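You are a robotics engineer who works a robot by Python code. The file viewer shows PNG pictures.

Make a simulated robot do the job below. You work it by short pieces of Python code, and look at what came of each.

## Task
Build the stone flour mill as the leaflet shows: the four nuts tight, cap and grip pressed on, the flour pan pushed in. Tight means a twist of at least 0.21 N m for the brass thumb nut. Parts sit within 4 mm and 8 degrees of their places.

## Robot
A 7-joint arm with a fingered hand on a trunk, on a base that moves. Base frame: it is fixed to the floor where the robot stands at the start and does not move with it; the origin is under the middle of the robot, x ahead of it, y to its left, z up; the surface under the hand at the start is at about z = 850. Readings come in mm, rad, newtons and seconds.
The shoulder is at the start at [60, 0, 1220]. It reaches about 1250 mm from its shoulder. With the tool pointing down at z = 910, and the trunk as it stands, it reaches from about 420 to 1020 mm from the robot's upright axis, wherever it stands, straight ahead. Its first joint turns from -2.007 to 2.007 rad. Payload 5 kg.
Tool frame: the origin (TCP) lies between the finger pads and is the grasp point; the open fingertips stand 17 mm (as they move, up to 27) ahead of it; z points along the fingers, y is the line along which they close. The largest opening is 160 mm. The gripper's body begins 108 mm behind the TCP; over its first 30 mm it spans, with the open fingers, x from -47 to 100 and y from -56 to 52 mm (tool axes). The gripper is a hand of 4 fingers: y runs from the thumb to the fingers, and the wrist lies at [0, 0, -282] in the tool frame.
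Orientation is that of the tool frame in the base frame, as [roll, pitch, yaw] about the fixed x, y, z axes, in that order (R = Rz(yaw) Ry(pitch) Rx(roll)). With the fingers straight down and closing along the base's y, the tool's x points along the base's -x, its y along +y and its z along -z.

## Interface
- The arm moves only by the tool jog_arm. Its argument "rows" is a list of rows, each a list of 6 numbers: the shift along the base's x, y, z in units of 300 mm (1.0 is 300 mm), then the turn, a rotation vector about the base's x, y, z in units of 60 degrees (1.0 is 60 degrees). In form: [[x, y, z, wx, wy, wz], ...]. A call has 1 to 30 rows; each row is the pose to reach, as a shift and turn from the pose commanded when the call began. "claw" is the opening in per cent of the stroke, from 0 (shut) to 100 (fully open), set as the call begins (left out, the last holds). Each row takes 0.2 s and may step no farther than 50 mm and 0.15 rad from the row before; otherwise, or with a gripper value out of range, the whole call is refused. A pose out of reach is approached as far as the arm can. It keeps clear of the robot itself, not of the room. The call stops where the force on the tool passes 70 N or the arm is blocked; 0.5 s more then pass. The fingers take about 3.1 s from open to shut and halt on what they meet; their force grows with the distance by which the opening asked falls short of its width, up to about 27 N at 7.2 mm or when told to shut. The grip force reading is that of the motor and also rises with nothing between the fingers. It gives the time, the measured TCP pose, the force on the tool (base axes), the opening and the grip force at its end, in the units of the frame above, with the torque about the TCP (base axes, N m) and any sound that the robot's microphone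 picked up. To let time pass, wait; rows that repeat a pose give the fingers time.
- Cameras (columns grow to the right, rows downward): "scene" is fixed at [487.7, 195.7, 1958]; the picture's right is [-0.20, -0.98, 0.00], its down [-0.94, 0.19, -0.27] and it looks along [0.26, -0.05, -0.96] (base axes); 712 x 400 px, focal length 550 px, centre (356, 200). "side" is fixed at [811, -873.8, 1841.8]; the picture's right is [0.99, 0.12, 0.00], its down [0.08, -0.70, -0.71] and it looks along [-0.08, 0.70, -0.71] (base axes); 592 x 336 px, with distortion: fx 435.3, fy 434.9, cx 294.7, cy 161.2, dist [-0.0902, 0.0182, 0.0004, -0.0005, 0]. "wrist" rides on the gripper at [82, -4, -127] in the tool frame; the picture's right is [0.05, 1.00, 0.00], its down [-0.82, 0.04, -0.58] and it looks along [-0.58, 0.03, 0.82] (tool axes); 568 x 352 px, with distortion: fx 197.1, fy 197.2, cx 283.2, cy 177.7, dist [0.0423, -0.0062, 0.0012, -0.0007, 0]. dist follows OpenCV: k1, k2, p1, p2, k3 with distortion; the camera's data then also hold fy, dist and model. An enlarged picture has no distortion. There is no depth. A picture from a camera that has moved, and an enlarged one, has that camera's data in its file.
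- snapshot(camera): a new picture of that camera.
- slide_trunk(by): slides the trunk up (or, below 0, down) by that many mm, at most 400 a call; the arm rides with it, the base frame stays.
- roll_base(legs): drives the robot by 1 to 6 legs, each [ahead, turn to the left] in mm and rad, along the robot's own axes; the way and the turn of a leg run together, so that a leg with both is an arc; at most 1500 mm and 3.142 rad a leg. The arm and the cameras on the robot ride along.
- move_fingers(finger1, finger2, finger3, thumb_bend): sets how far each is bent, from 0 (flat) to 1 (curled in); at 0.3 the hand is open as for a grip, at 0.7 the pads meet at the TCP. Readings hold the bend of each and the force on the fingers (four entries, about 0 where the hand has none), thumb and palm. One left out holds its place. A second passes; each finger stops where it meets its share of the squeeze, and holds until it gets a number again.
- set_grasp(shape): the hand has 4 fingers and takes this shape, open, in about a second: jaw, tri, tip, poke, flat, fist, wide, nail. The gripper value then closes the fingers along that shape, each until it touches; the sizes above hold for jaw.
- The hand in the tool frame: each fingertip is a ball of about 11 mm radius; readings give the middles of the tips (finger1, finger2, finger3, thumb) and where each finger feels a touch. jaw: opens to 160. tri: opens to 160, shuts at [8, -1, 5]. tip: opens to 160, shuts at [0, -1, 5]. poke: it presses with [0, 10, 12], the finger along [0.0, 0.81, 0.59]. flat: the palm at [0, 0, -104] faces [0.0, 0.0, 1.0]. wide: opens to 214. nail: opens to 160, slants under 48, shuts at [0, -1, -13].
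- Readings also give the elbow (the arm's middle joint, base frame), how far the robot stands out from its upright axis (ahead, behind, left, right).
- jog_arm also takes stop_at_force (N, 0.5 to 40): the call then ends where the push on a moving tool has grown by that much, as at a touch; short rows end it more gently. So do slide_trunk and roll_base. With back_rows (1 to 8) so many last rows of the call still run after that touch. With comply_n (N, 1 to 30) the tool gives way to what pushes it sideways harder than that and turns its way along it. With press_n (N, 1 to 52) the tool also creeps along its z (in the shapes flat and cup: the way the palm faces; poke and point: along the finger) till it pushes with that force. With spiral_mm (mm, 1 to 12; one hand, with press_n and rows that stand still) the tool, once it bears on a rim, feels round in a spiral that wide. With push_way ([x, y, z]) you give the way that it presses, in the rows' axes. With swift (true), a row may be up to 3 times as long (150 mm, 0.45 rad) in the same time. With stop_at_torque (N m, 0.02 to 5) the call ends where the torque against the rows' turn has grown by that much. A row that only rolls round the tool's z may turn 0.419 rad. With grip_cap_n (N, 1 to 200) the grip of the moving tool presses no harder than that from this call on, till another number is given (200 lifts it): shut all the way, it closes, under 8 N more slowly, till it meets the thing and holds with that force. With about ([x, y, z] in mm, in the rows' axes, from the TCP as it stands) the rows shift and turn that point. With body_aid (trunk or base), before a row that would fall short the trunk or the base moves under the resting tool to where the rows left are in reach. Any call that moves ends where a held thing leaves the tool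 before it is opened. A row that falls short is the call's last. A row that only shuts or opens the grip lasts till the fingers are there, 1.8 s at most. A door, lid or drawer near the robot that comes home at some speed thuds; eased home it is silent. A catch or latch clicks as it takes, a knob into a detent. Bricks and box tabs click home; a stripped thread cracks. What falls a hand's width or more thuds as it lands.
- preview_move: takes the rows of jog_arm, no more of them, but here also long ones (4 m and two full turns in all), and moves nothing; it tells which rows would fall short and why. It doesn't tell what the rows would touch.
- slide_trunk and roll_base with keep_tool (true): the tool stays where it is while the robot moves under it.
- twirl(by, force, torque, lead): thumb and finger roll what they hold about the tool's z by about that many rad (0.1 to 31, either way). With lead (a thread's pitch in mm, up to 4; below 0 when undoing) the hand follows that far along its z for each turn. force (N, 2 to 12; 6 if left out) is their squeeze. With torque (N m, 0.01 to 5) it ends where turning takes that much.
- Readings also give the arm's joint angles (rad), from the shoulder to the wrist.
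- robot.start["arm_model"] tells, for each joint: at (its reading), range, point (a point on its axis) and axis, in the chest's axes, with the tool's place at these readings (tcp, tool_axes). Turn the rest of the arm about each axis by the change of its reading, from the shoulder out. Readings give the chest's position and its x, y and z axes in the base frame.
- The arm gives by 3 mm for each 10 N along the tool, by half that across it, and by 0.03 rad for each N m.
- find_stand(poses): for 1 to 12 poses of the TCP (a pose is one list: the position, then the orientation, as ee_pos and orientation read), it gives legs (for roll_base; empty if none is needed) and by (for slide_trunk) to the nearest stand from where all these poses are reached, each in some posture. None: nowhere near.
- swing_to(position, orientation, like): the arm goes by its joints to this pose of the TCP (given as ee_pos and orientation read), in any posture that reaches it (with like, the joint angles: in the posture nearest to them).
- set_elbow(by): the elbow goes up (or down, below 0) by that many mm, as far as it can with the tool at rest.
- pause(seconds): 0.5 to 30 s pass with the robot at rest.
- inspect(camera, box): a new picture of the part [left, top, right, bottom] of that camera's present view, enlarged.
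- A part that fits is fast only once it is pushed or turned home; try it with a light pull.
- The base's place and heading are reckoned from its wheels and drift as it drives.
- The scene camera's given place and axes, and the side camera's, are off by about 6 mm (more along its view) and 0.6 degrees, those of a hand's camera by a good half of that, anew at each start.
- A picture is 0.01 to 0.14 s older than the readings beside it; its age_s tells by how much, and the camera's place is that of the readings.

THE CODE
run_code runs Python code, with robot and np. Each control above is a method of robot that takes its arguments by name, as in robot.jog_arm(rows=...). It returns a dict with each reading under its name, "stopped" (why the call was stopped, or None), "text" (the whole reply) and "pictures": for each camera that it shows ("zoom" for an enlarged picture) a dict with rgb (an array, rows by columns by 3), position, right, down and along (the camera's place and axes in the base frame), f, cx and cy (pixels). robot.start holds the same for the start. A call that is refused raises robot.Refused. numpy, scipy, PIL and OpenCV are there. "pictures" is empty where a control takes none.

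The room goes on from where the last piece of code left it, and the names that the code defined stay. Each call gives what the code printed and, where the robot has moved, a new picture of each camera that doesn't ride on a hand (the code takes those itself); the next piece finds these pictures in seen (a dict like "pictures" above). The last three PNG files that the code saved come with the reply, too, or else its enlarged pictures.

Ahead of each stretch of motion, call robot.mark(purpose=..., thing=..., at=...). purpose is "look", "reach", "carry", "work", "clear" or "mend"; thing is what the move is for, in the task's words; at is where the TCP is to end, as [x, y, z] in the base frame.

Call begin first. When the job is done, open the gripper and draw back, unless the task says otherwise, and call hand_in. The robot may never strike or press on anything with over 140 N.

Request:
begin()

```text
The code runs in /workdir/runs/start0.
clock: 0.0
ee_pos: [615.1, -172.8, 1161.6]
orientation: [-3.14, -0.002, 3.141]
wrist_force: [0.1, 0.7, 0.6]
ft_torque: [0.0, -0.01, 0.03]
grip_width: 159.7
grip_force: 0.1
shape: jaw
bend: [0.3, 0.3, 0.3, 0.3]
finger forces: [0.0, 0.0, 0.0, 0.0, 0.1, 0.0]
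fingertips: [[29.9, 90.3, 6.9], [0.5, 90.5, 7.5], [-30.0, 90.4, 6.4], [-0.1, -92.7, 3.1]]
joint angles: [0.606, 0.311, 0.361, 1.92, -0.134, 0.934, -1.752]
elbow: [226.0, -96.0, 1683.5]
trunk travel left (down, up): [-575.0, 415.0]
robot x, y, heading: [-2.6, -0.2, -0.003]
stands out: [674.0, 310.0, 350.0, 350.0]
chest position: [0.0, -0.7, 1220.9]
chest axes: [[1.0, 0.0, -0.0001], [0.0, 1.0, 0.0], [0.0001, 0.0, 1.0]]
at 0 s; pictures: scene, side
```

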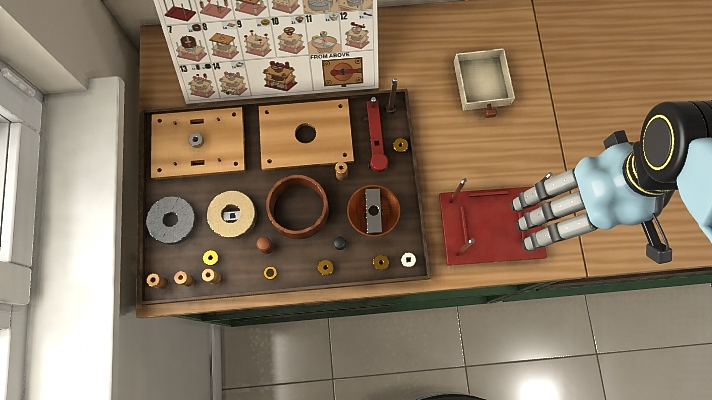

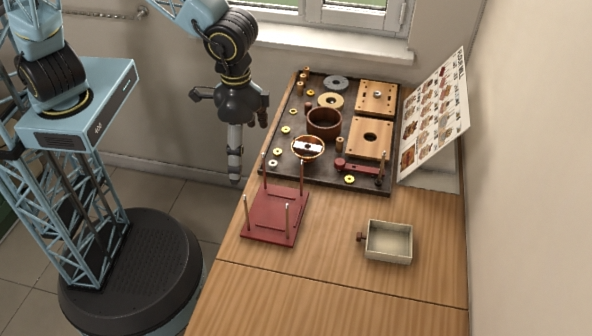

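```python
import numpy as np, cv2, os
from PIL import Image
print(robot.start.keys())
print(robot.start['arm_model'])
def save(p,name):
    Image.fromarray(p['rgb'] if isinstance(p,dict) else p).save(name)
r=robot.inspect(camera='scene',box=[150,0,390,110]); z=r['pictures']['zoom']; print(z['rgb'].shape,{k:v for k,v in z.items() if k!='rgb'}); save(z,'a.png')
r=robot.inspect(camera='side',box=[390,40,480,190]); z=r['pictures']['zoom']; print(z['rgb'].shape); save(z,'b.png')
r=robot.snapshot(camera='wrist'); z=r['pictures']['wrist']; print({k:v for k,v in z.items() if k!='rgb'}); save(z,'c.png')
```

```text
dict_keys(['stopped', 'text', 'clock', 'ee_pos', 'orientation', 'wrist_force', 'ft_torque', 'grip_width', 'grip_force', 'shape', 'bend', 'finger forces', 'fingertips', 'joint angles', 'elbow', 'trunk travel left (down, up)', 'robot x, y, heading', 'stands out', 'chest position', 'chest axes', 'pictures', 'arm_model'])
{'at': [0.60563, 0.31102, 0.36076, 1.91969, -0.13369, 0.93393, -1.75179], 'range': [[-1.95477, 1.95477], [-0.31416, 2.70526], [-2.56563, 2.56563], [0.03491, 2.56563], [-2.86234, 2.86234], [-2.00713, 2.00713], [-3.00197, 3.00197]], 'point': [[59.9, 0.0, -99.9], [59.9, 0.0, 0.1], [97.6, -26.1, 142.7], [225.8, -96.3, 463.0], [366.4, -127.9, 409.7], [614.3, -173.1, 223.5], [614.3, -173.0, 153.5]], 'axis': [[0.0001, 0.0, -1.0], [0.5693, 0.8222, 0.0], [0.2515, -0.1742, 0.9521], [0.2564, 0.9605, 0.108], [0.791, -0.1443, -0.5945], [0.18, 0.9837, 0.0008], [0.0003, 0.0007, -1.0]], 'slides': [False, False, False, False, False, False, False], 'tcp': [614.4, -172.9, -58.3], 'tool_axes': [[-1.0, 0.0, -0.0003], [0.0, 1.0, 0.0007], [0.0003, 0.0007, -1.0]]}
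(400, 712, 3) {'position': array([ 487.7,  195.7, 1958. ]), 'right': array([-0.2008, -0.9796,  0.    ]), 'down': array([-0.9437,  0.1934, -0.2684]), 'along': array([ 0.2629, -0.0539, -0.9633]), 'f': 1630.2, 'cx': 611.1, 'cy': 593.3, 'age_s': 0.087}
(335, 592, 3)
{'position': array([ 532.7, -177. , 1288.3]), 'right': array([-5.210e-02,  9.987e-01, -1.000e-04]), 'down': array([0.816 , 0.0425, 0.5765]), 'along': array([ 0.5757,  0.03  , -0.8171]), 'f': 197.1, 'cx': 283.2, 'cy': 177.7, 'fy': 197.2, 'dist': array([ 0.0423, -0.0062,  0.0012, -0.0007,  0.    ]), 'model': 'radial', 'age_s': 0.07}
at 0 s; pictures: a.png, b.png, c.png
```

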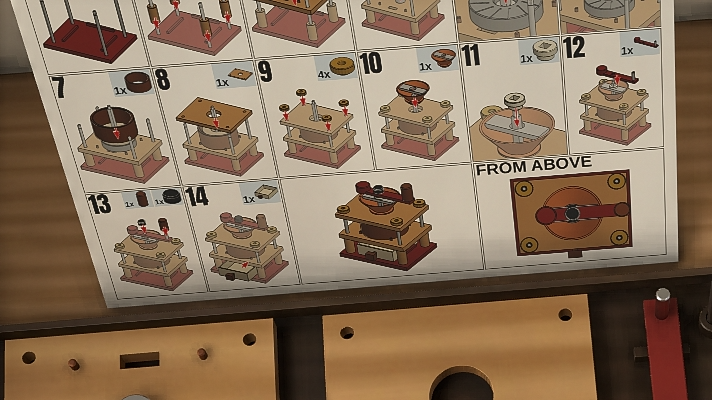

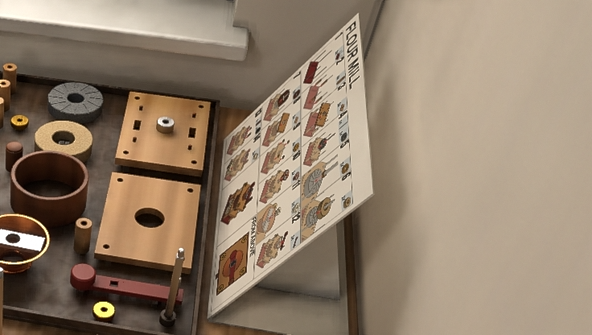

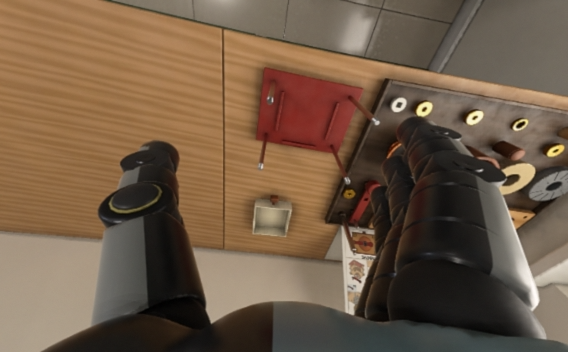

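```python
def zoom(cam,box,name=None):
    r=robot.inspect(camera=cam,box=[float(b) for b in box]); z=r['pictures']['zoom']
    if name: save(z,name)
    return z
def mosaic(ims,name,cols=2):
    ims=[i['rgb'] if isinstance(i,dict) else i for i in ims]
    h=max(i.shape[0] for i in ims); w=max(i.shape[1] for i in ims)
    rows=(len(ims)+cols-1)//cols
    M=np.zeros((rows*h,cols*w,3),np.uint8)
    for k,i in enumerate(ims):
        M[(k//cols)*h:(k//cols)*h+i.shape[0],(k%cols)*w:(k%cols)*w+i.shape[1]]=i
    save(M,name)
ims=[zoom('scene',b) for b in ([155,0,274,67],[265,0,384,67],[165,40,284,107],[270,35,389,102])]
mosaic(ims,'a.png')
ims=[zoom('side',b) for b in ([400,45,500,101],[400,80,500,136],[390,110,490,166],[380,135,480,191])]
mosaic(ims,'b.png')
```

```text
at 0 s; pictures: a.png, b.png
```

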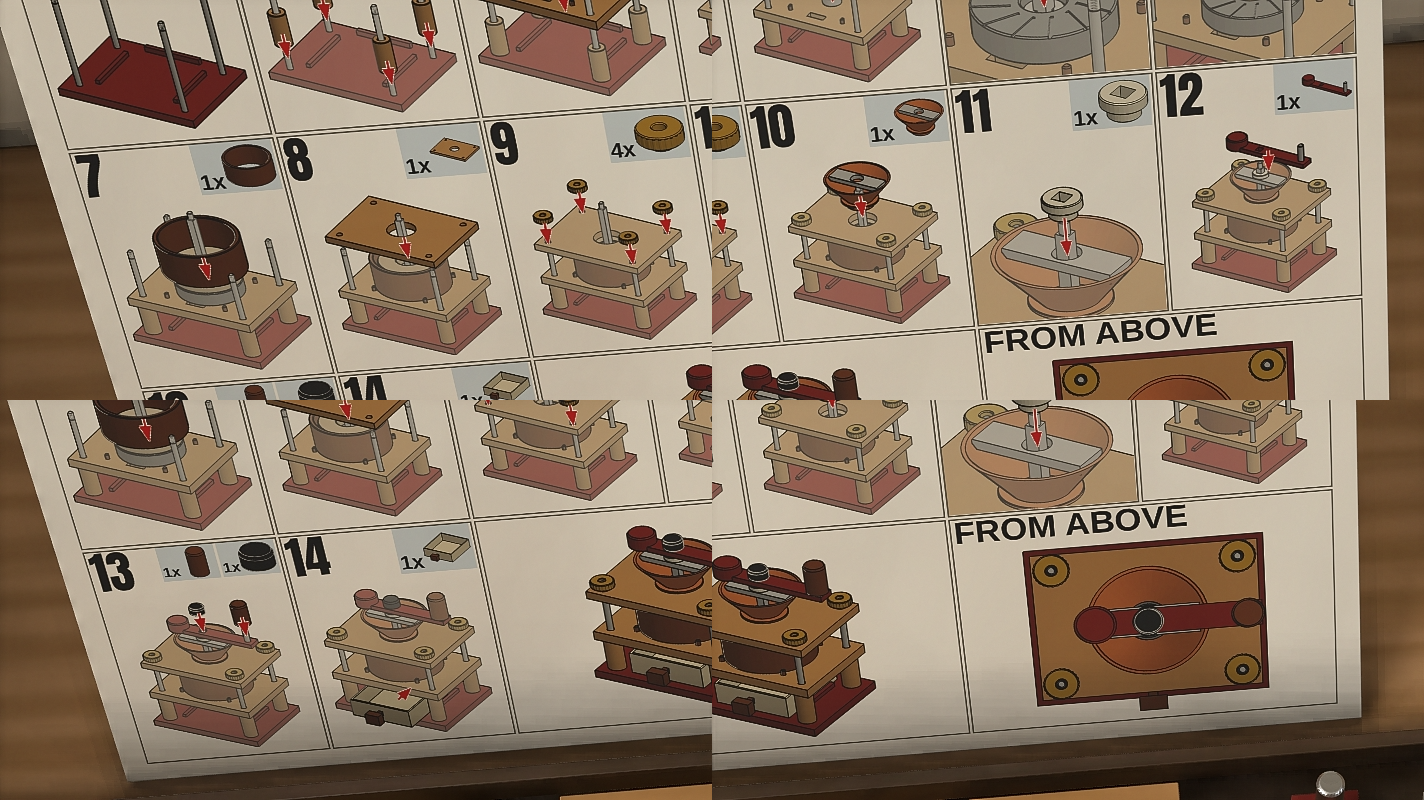

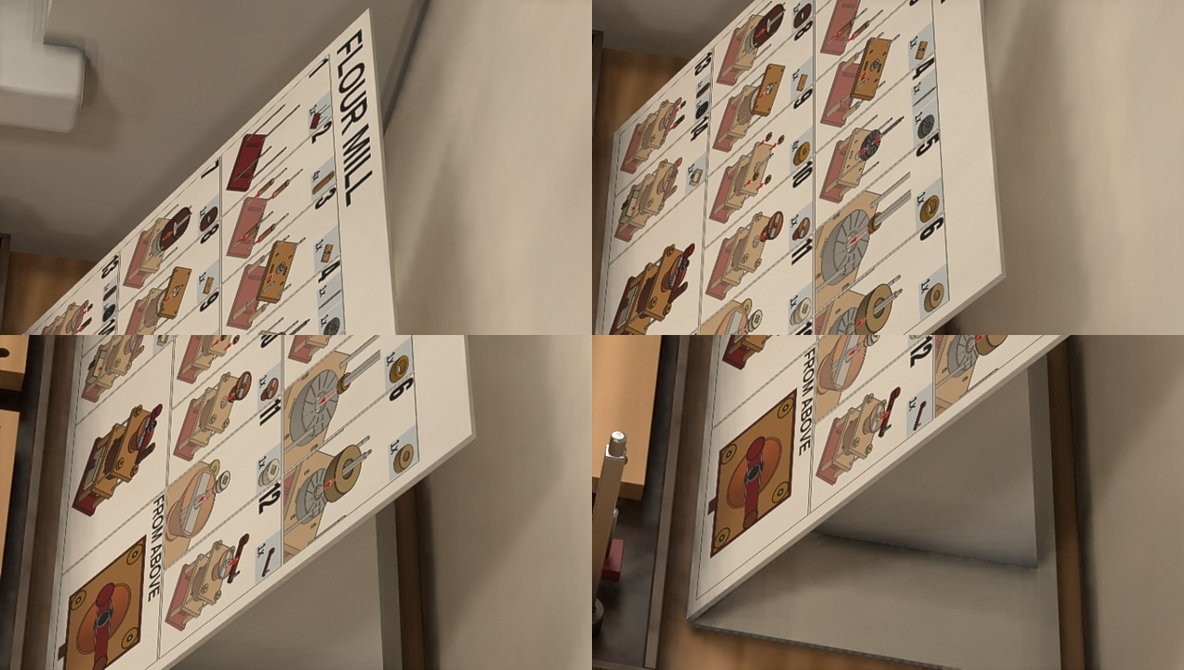

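```python
def ray(c,u,v):
    u=np.asarray(u,float); v=np.asarray(v,float)
    fx=c['f']; fy=c.get('fy',fx)
    if c.get('dist') is not None:
        K=np.array([[fx,0,c['cx']],[0,fy,c['cy']],[0,0,1]])
        p=cv2.undistortPoints(np.array([[[float(u),float(v)]]]),K,np.array(c['dist'],float))[0,0]
        x,y=p
    else:
        x=(u-c['cx'])/fx; y=(v-c['cy'])/fy
    d=x*np.array(c['right'])+y*np.array(c['down'])+np.array(c['along'])
    return np.array(c['position'],float),d/np.linalg.norm(d)
def atz(c,u,v,z):
    o,d=ray(c,u,v); return o+d*(z-o[2])/d[2]
def proj(c,P):
    P=np.asarray(P,float); q=P-np.array(c['position'],float)
    x=q@np.array(c['right']); y=q@np.array(c['down']); w=q@np.array(c['along'])
    x=x/w; y=y/w
    if c.get('dist') is not None:
        k1,k2,p1,p2,k3=c['dist']; r2=x*x+y*y
        f=1+k1*r2+k2*r2*r2+k3*r2**3
        x,y=x*f+2*p1*x*y+p2*(r2+2*x*x), y*f+p1*(r2+2*y*y)+2*p2*x*y
    return np.stack([c['f']*x+c['cx'],c.get('fy',c['f'])*y+c['cy']],-1)
def tri(rays):
    A=np.zeros((3,3));b=np.zeros(3)
    for o,d in rays:
        M=np.eye(3)-np.outer(d,d);A+=M;b+=M@o
    p=np.linalg.solve(A,b)
    return p,[np.linalg.norm(np.cross(p-o,d)) for o,d in rays]
SC=robot.start['pictures']['scene']; SD=robot.start['pictures']['side']
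zs=ims
for z in zs: print({k:v for k,v in z.items() if k!='rgb'})
# leaflet corners in the side view
def z2full(z,u,v,full):
    o,d=ray(z,u,v); return proj(full,o+d*1000)
TL=ray(zs[0],370,9); TR=ray(zs[1],1004-592,275); BR=ray(zs[3],690-592,621-335); BL=ray(zs[1],615-592,133)
def nz(r): 
    d=r[1]; return np.array([d@SD['right'],d@SD['down']])/(d@SD['along'])
W,H=1800,1300
Hm=cv2.getPerspectiveTransform(np.float32([[0,0],[W,0],[W,H],[0,H]]),np.float32([nz(TL),nz(TR),nz(BR),nz(BL)]))
uu,vv=np.meshgrid(np.arange(W),np.arange(H))
pp=cv2.perspectiveTransform(np.stack([uu,vv],-1).reshape(1,-1,2).astype(np.float64),Hm)[0]
D=pp[:,:1]*SD['right']+pp[:,1:]*SD['down']+SD['along']
acc=np.zeros((H,W,3));cnt=np.zeros((H,W,1))
for b in ([400,45,498,100],[400,70,498,125],[400,95,498,150],[380,120,478,175],[380,140,478,195],[400,83,498,138]):
  for rep in range(2):
    z=zoom('side',b)
    q=proj(z,z['position']+D*1000).reshape(H,W,2).astype(np.float32)
    m=((q[...,0]>2)&(q[...,0]<z['rgb'].shape[1]-3)&(q[...,1]>2)&(q[...,1]<z['rgb'].shape[0]-3))[...,None]
    acc+=cv2.remap(z['rgb'],q[...,0],q[...,1],cv2.INTER_CUBIC)*m;cnt+=m
out=(acc/np.maximum(cnt,1)).astype(np.uint8)
save(out,'a.png'); save(cv2.resize(out[130:540,:900],None,fx=1.7,fy=1.7,interpolation=cv2.INTER_CUBIC),'b.png'); save(cv2.resize(out[130:540,880:],None,fx=1.7,fy=1.7,interpolation=cv2.INTER_CUBIC),'c.png')
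```

```text
{'position': array([ 811. , -873.8, 1841.8]), 'right': array([0.9933, 0.1158, 0.    ]), 'down': array([ 0.082 , -0.7036, -0.7058]), 'along': array([-0.0817,  0.7011, -0.7084]), 'f': 2454.7, 'cx': -598.2, 'cy': 675.6, 'age_s': 0.081}
{'position': array([ 811. , -873.8, 1841.8]), 'right': array([0.9933, 0.1158, 0.    ]), 'down': array([ 0.082 , -0.7036, -0.7058]), 'along': array([-0.0817,  0.7011, -0.7084]), 'f': 2469.5, 'cx': -601.3, 'cy': 475.4, 'age_s': 0.081}
{'position': array([ 811. , -873.8, 1841.8]), 'right': array([0.9933, 0.1158, 0.    ]), 'down': array([ 0.082 , -0.7036, -0.7058]), 'along': array([-0.0817,  0.7011, -0.7084]), 'f': 2488.7, 'cx': -547.4, 'cy': 302.9, 'age_s': 0.081}
{'position': array([ 811. , -873.8, 1841.8]), 'right': array([0.9933, 0.1158, 0.    ]), 'down': array([ 0.082 , -0.7036, -0.7058]), 'along': array([-0.0817,  0.7011, -0.7084]), 'f': 2504.0, 'cx': -492.8, 'cy': 156.8, 'age_s': 0.081}
at 0 s; pictures: a.png, b.png, c.png
```

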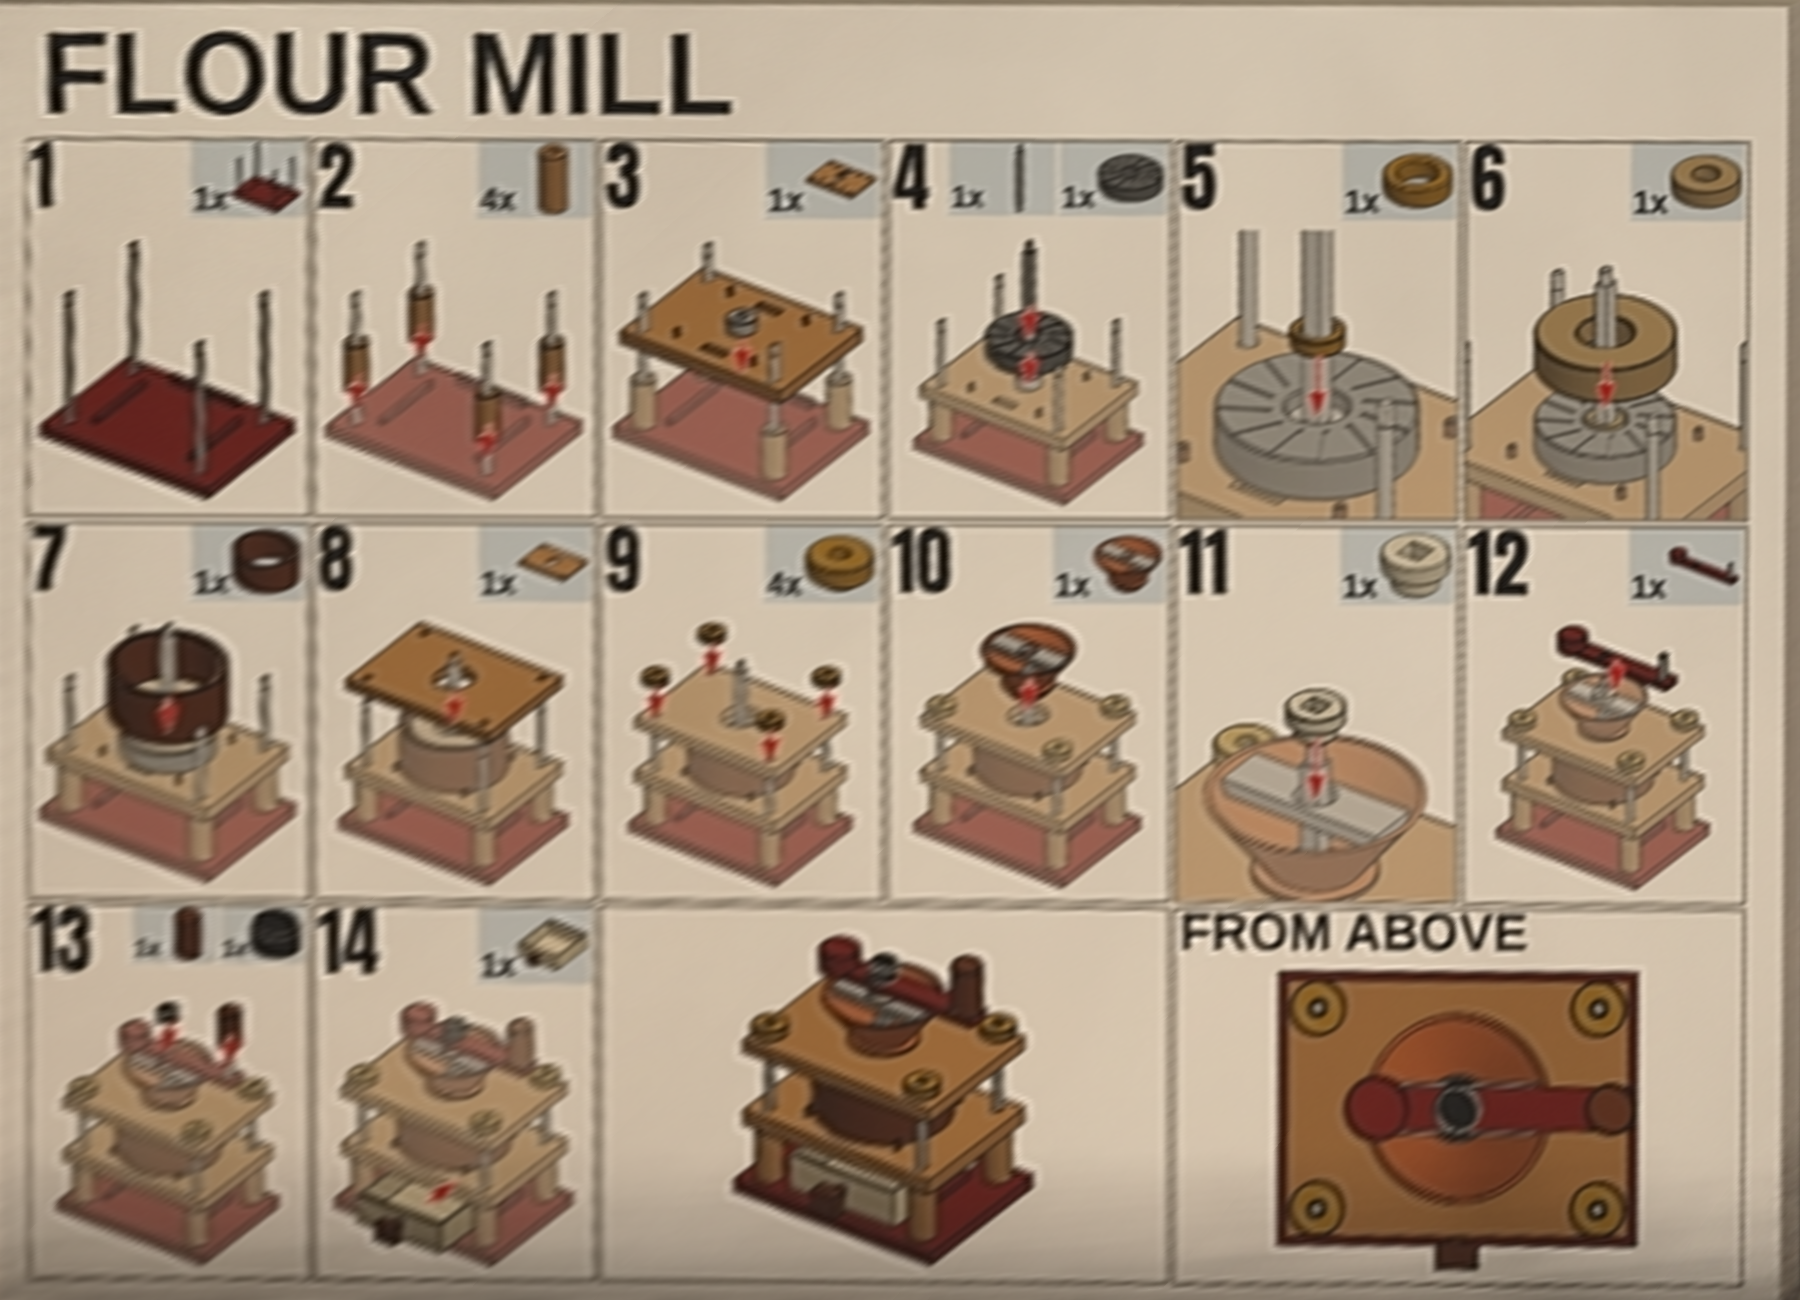

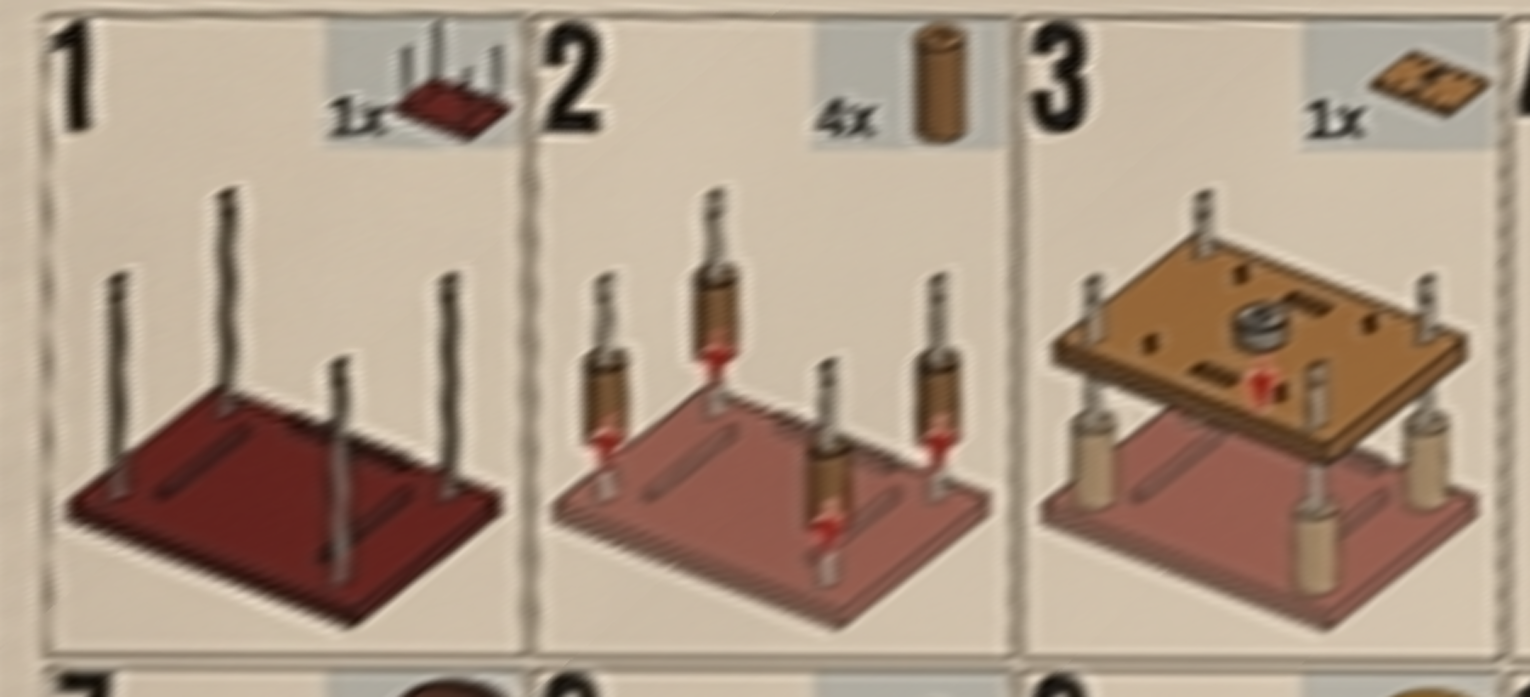

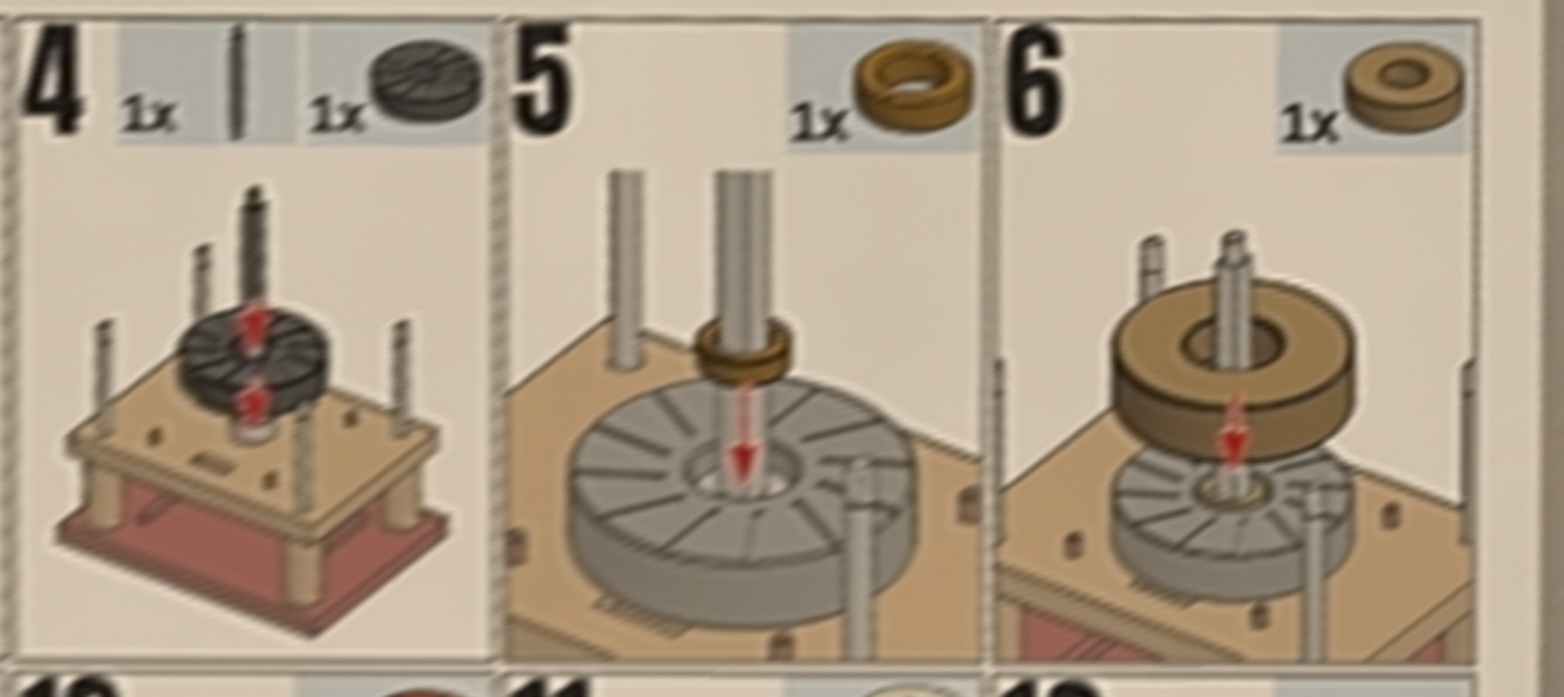

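```python
Z={}
def zs_(cam,cx,cy,w=None):
    if cam=='scene': w=w or 118.7; h=w*400/712
    elif cam=='side': w=w or 98.7; h=w*336/592
    else: w=w or 94.7; h=w*352/568
    return zoom(cam,[cx-w/2,cy-h/2,cx+w/2,cy+h/2])
for n,c in dict(p1=(198,140),p2=(305,134),crank=(385,110),crank2=(375,160),stones=(200,215),ring=(310,208),hop=(375,210),sp=(190,268),small=(300,260),small2=(385,260),base=(490,208),base2=(490,245),pan=(485,80)).items():
    Z['sc_'+n]=zs_('scene',*c)
mosaic([Z['sc_'+n] for n in ['p1','p2','crank','crank2']],'a.png')
mosaic([Z['sc_'+n] for n in ['stones','ring','hop','sp']],'b.png')
mosaic([Z['sc_'+n] for n in ['small','small2','base','base2']],'c.png')
```

```text
at 0 s; pictures: a.png, b.png, c.png
```

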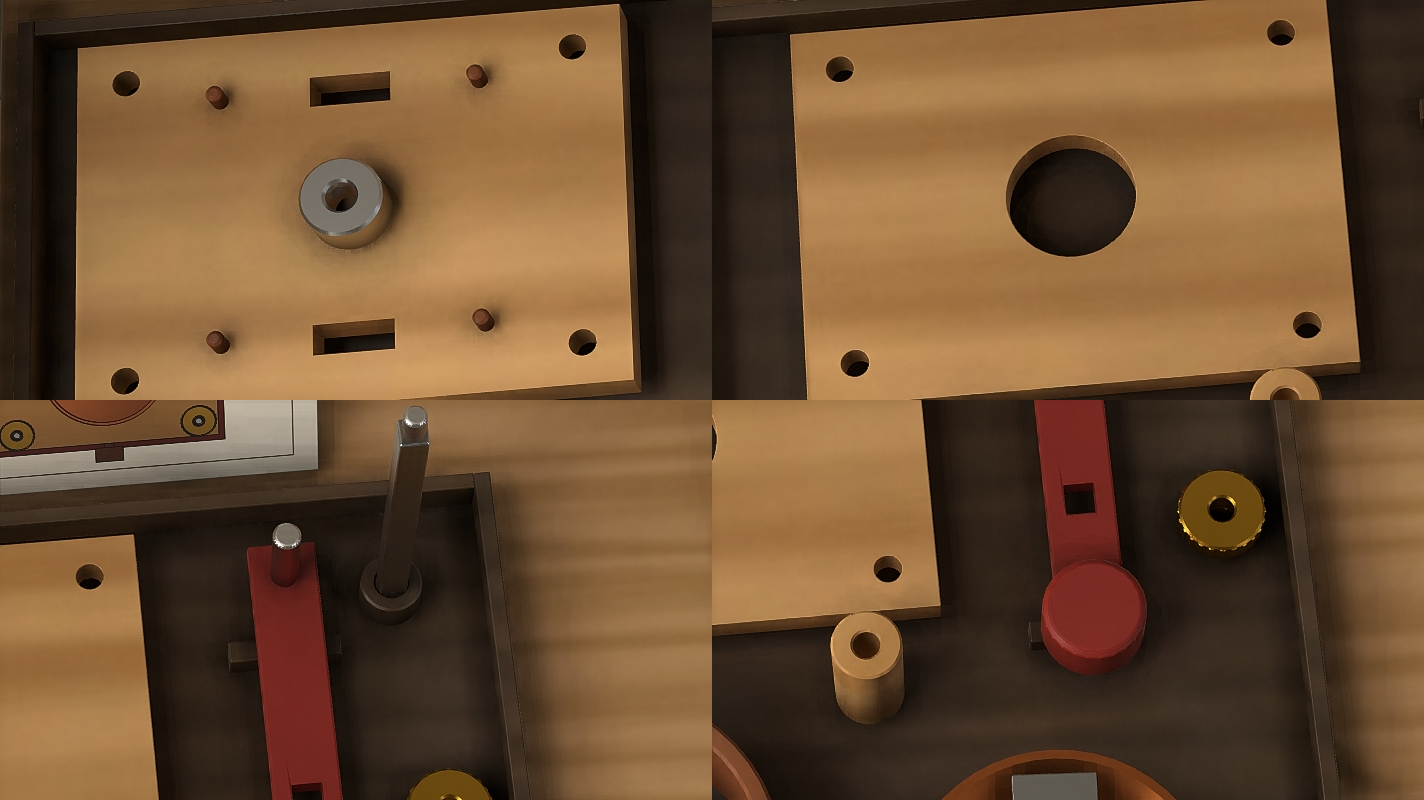

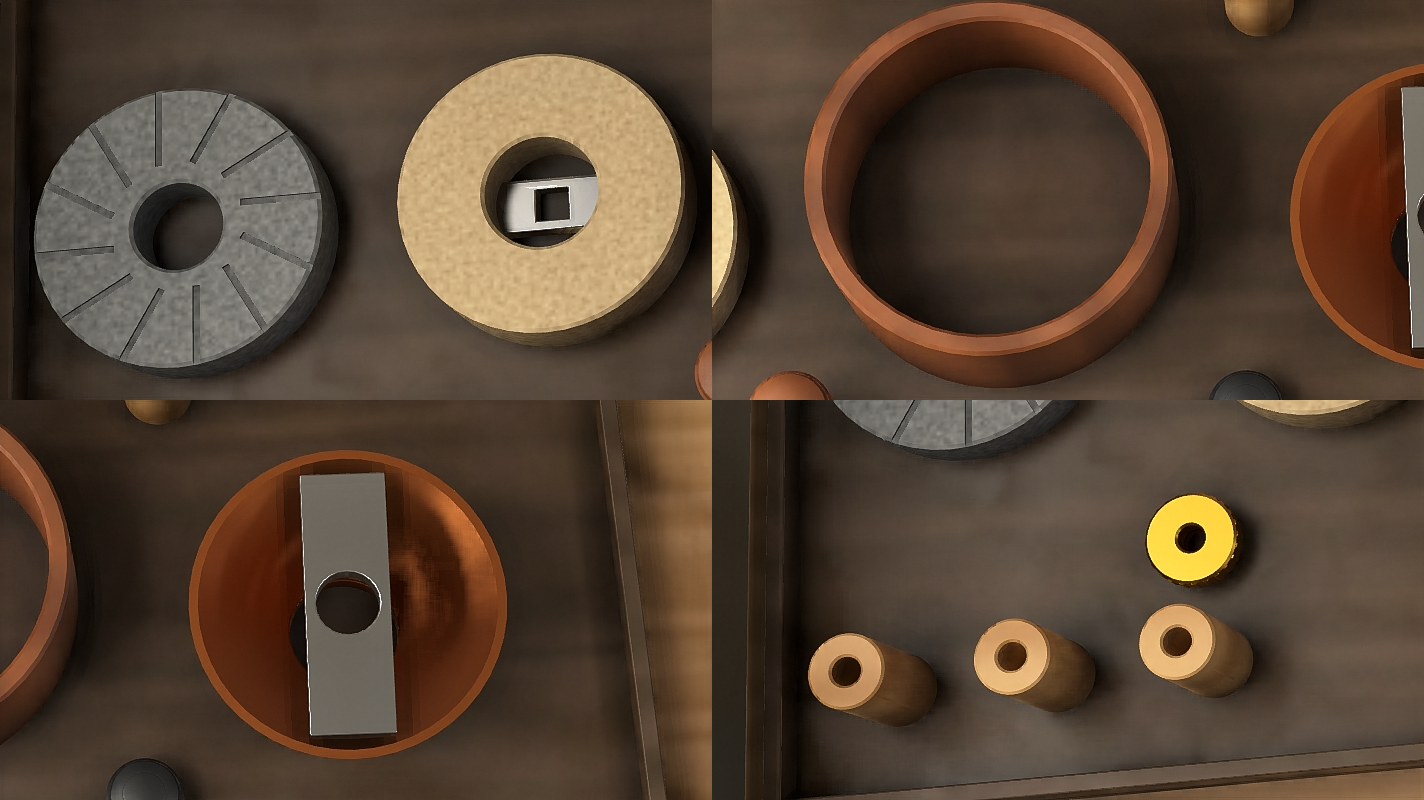

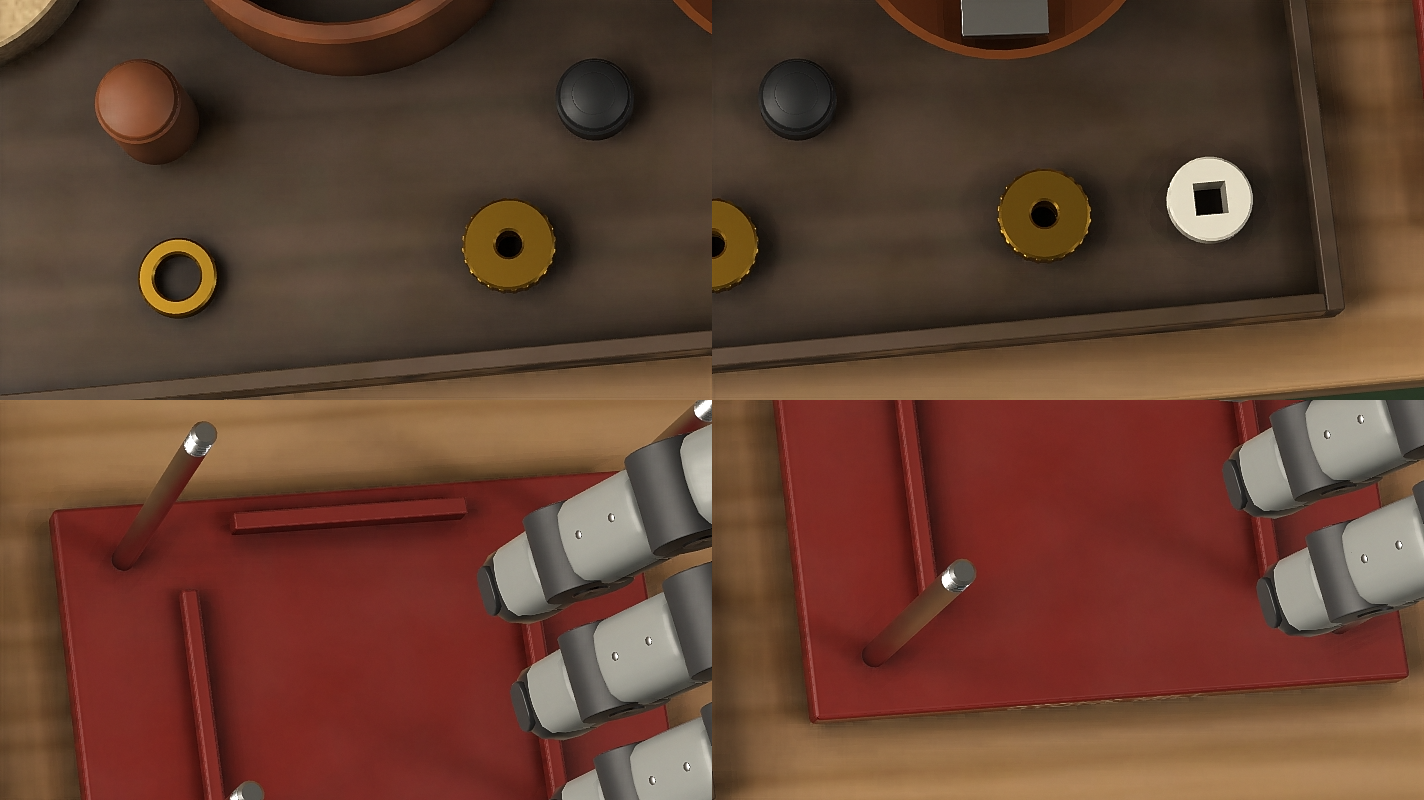

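```python
for n,c in dict(far=(325,90),p1=(372,100),ring=(315,125),p2=(368,138),hop=(295,150),crank=(360,168),base=(275,178),base2=(275,218),pan=(385,240)).items():
    Z['sd_'+n]=zs_('side',*c)
mosaic([Z['sd_'+n] for n in ['far','p1','ring','p2']],'a.png')
mosaic([Z['sd_'+n] for n in ['hop','crank','base','base2']],'b.png')
mosaic([Z['sd_pan'],Z['sc_pan']],'c.png')
```

```text
at 0 s; pictures: a.png, b.png, c.png
```

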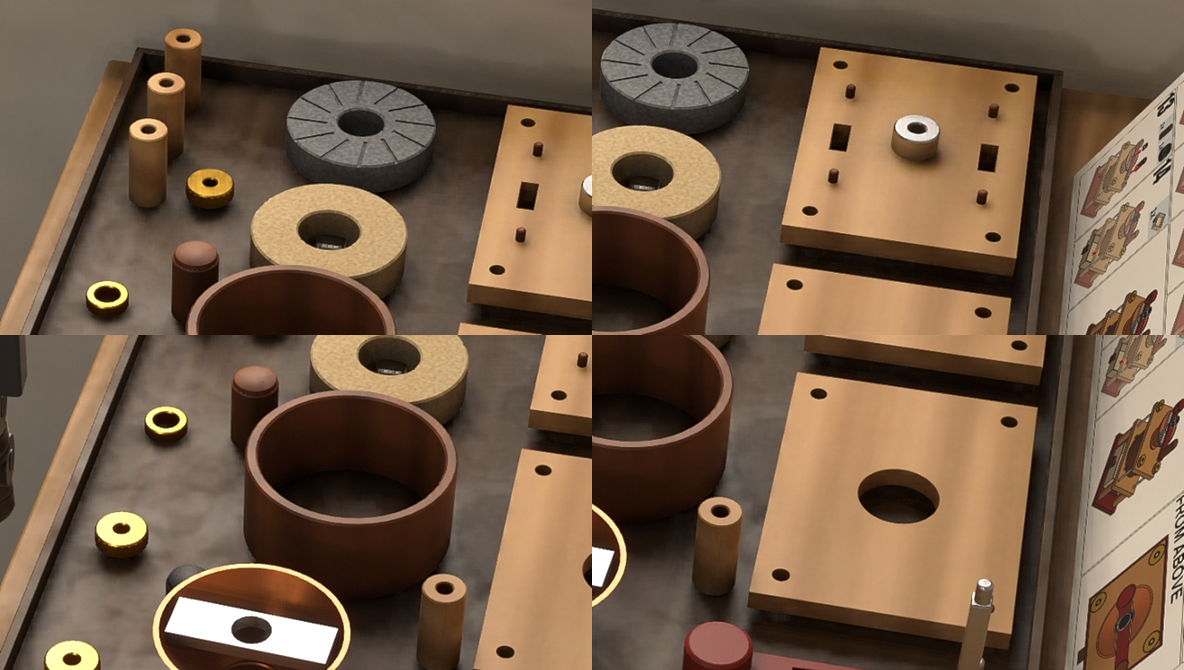

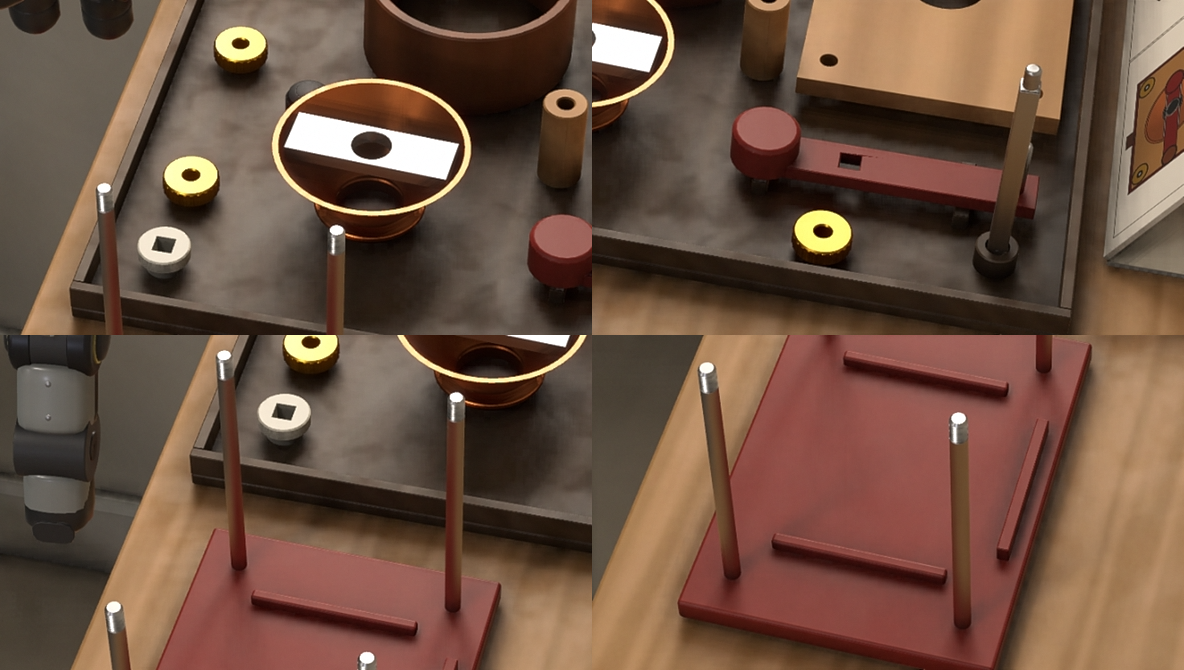

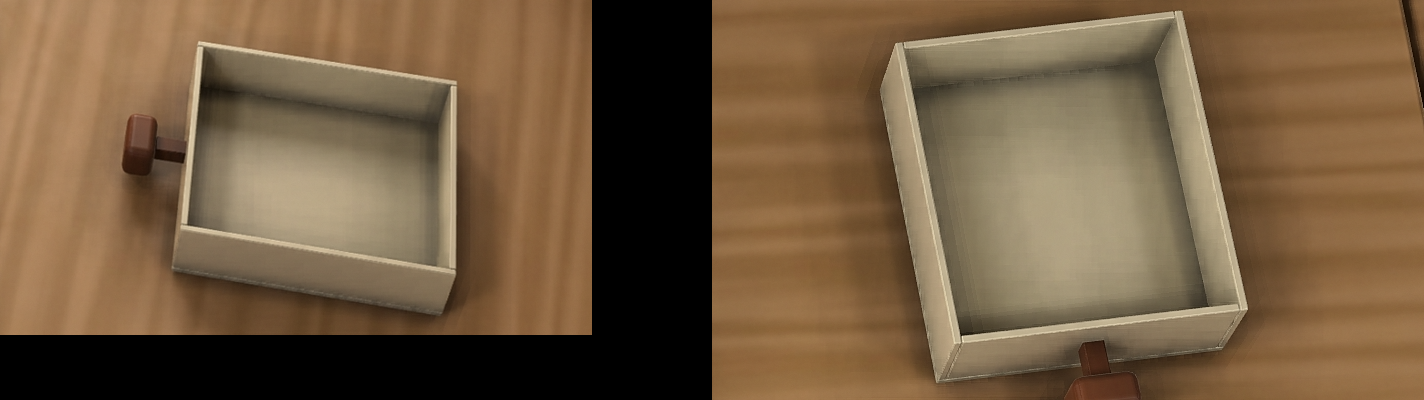

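```python
from scipy.spatial.transform import Rotation as Rot
S0=robot.start
W0=robot.snapshot(camera='wrist')
for n,c in dict(base=(290,95),base2=(310,155),base3=(345,100),small=(420,115),far=(505,135),far2=(520,180),pan=(275,215),crank=(360,200)).items():
    Z['w0_'+n]=zs_('wrist',*c)
print({k:v for k,v in Z['w0_base'].items() if k!='rgb'},Z['w0_base']['rgb'].shape)
mosaic([Z['w0_'+n] for n in ['base','base2','base3','small']],'a.png')
mosaic([Z['w0_'+n] for n in ['far','far2','pan','crank']],'b.png')
print(W0['text'])
print([m for m in dir(robot) if not m.startswith('_')])
```

```text
{'position': array([ 532.7, -177. , 1288.3]), 'right': array([-5.210e-02,  9.987e-01, -1.000e-04]), 'down': array([0.816 , 0.0425, 0.5765]), 'along': array([ 0.5757,  0.03  , -0.8171]), 'f': 1187.3, 'cx': 242.9, 'cy': 669.1, 'age_s': 0.07} (351, 568, 3)
taken
['Refused', 'start']
at 0 s; pictures: a.png, b.png
```

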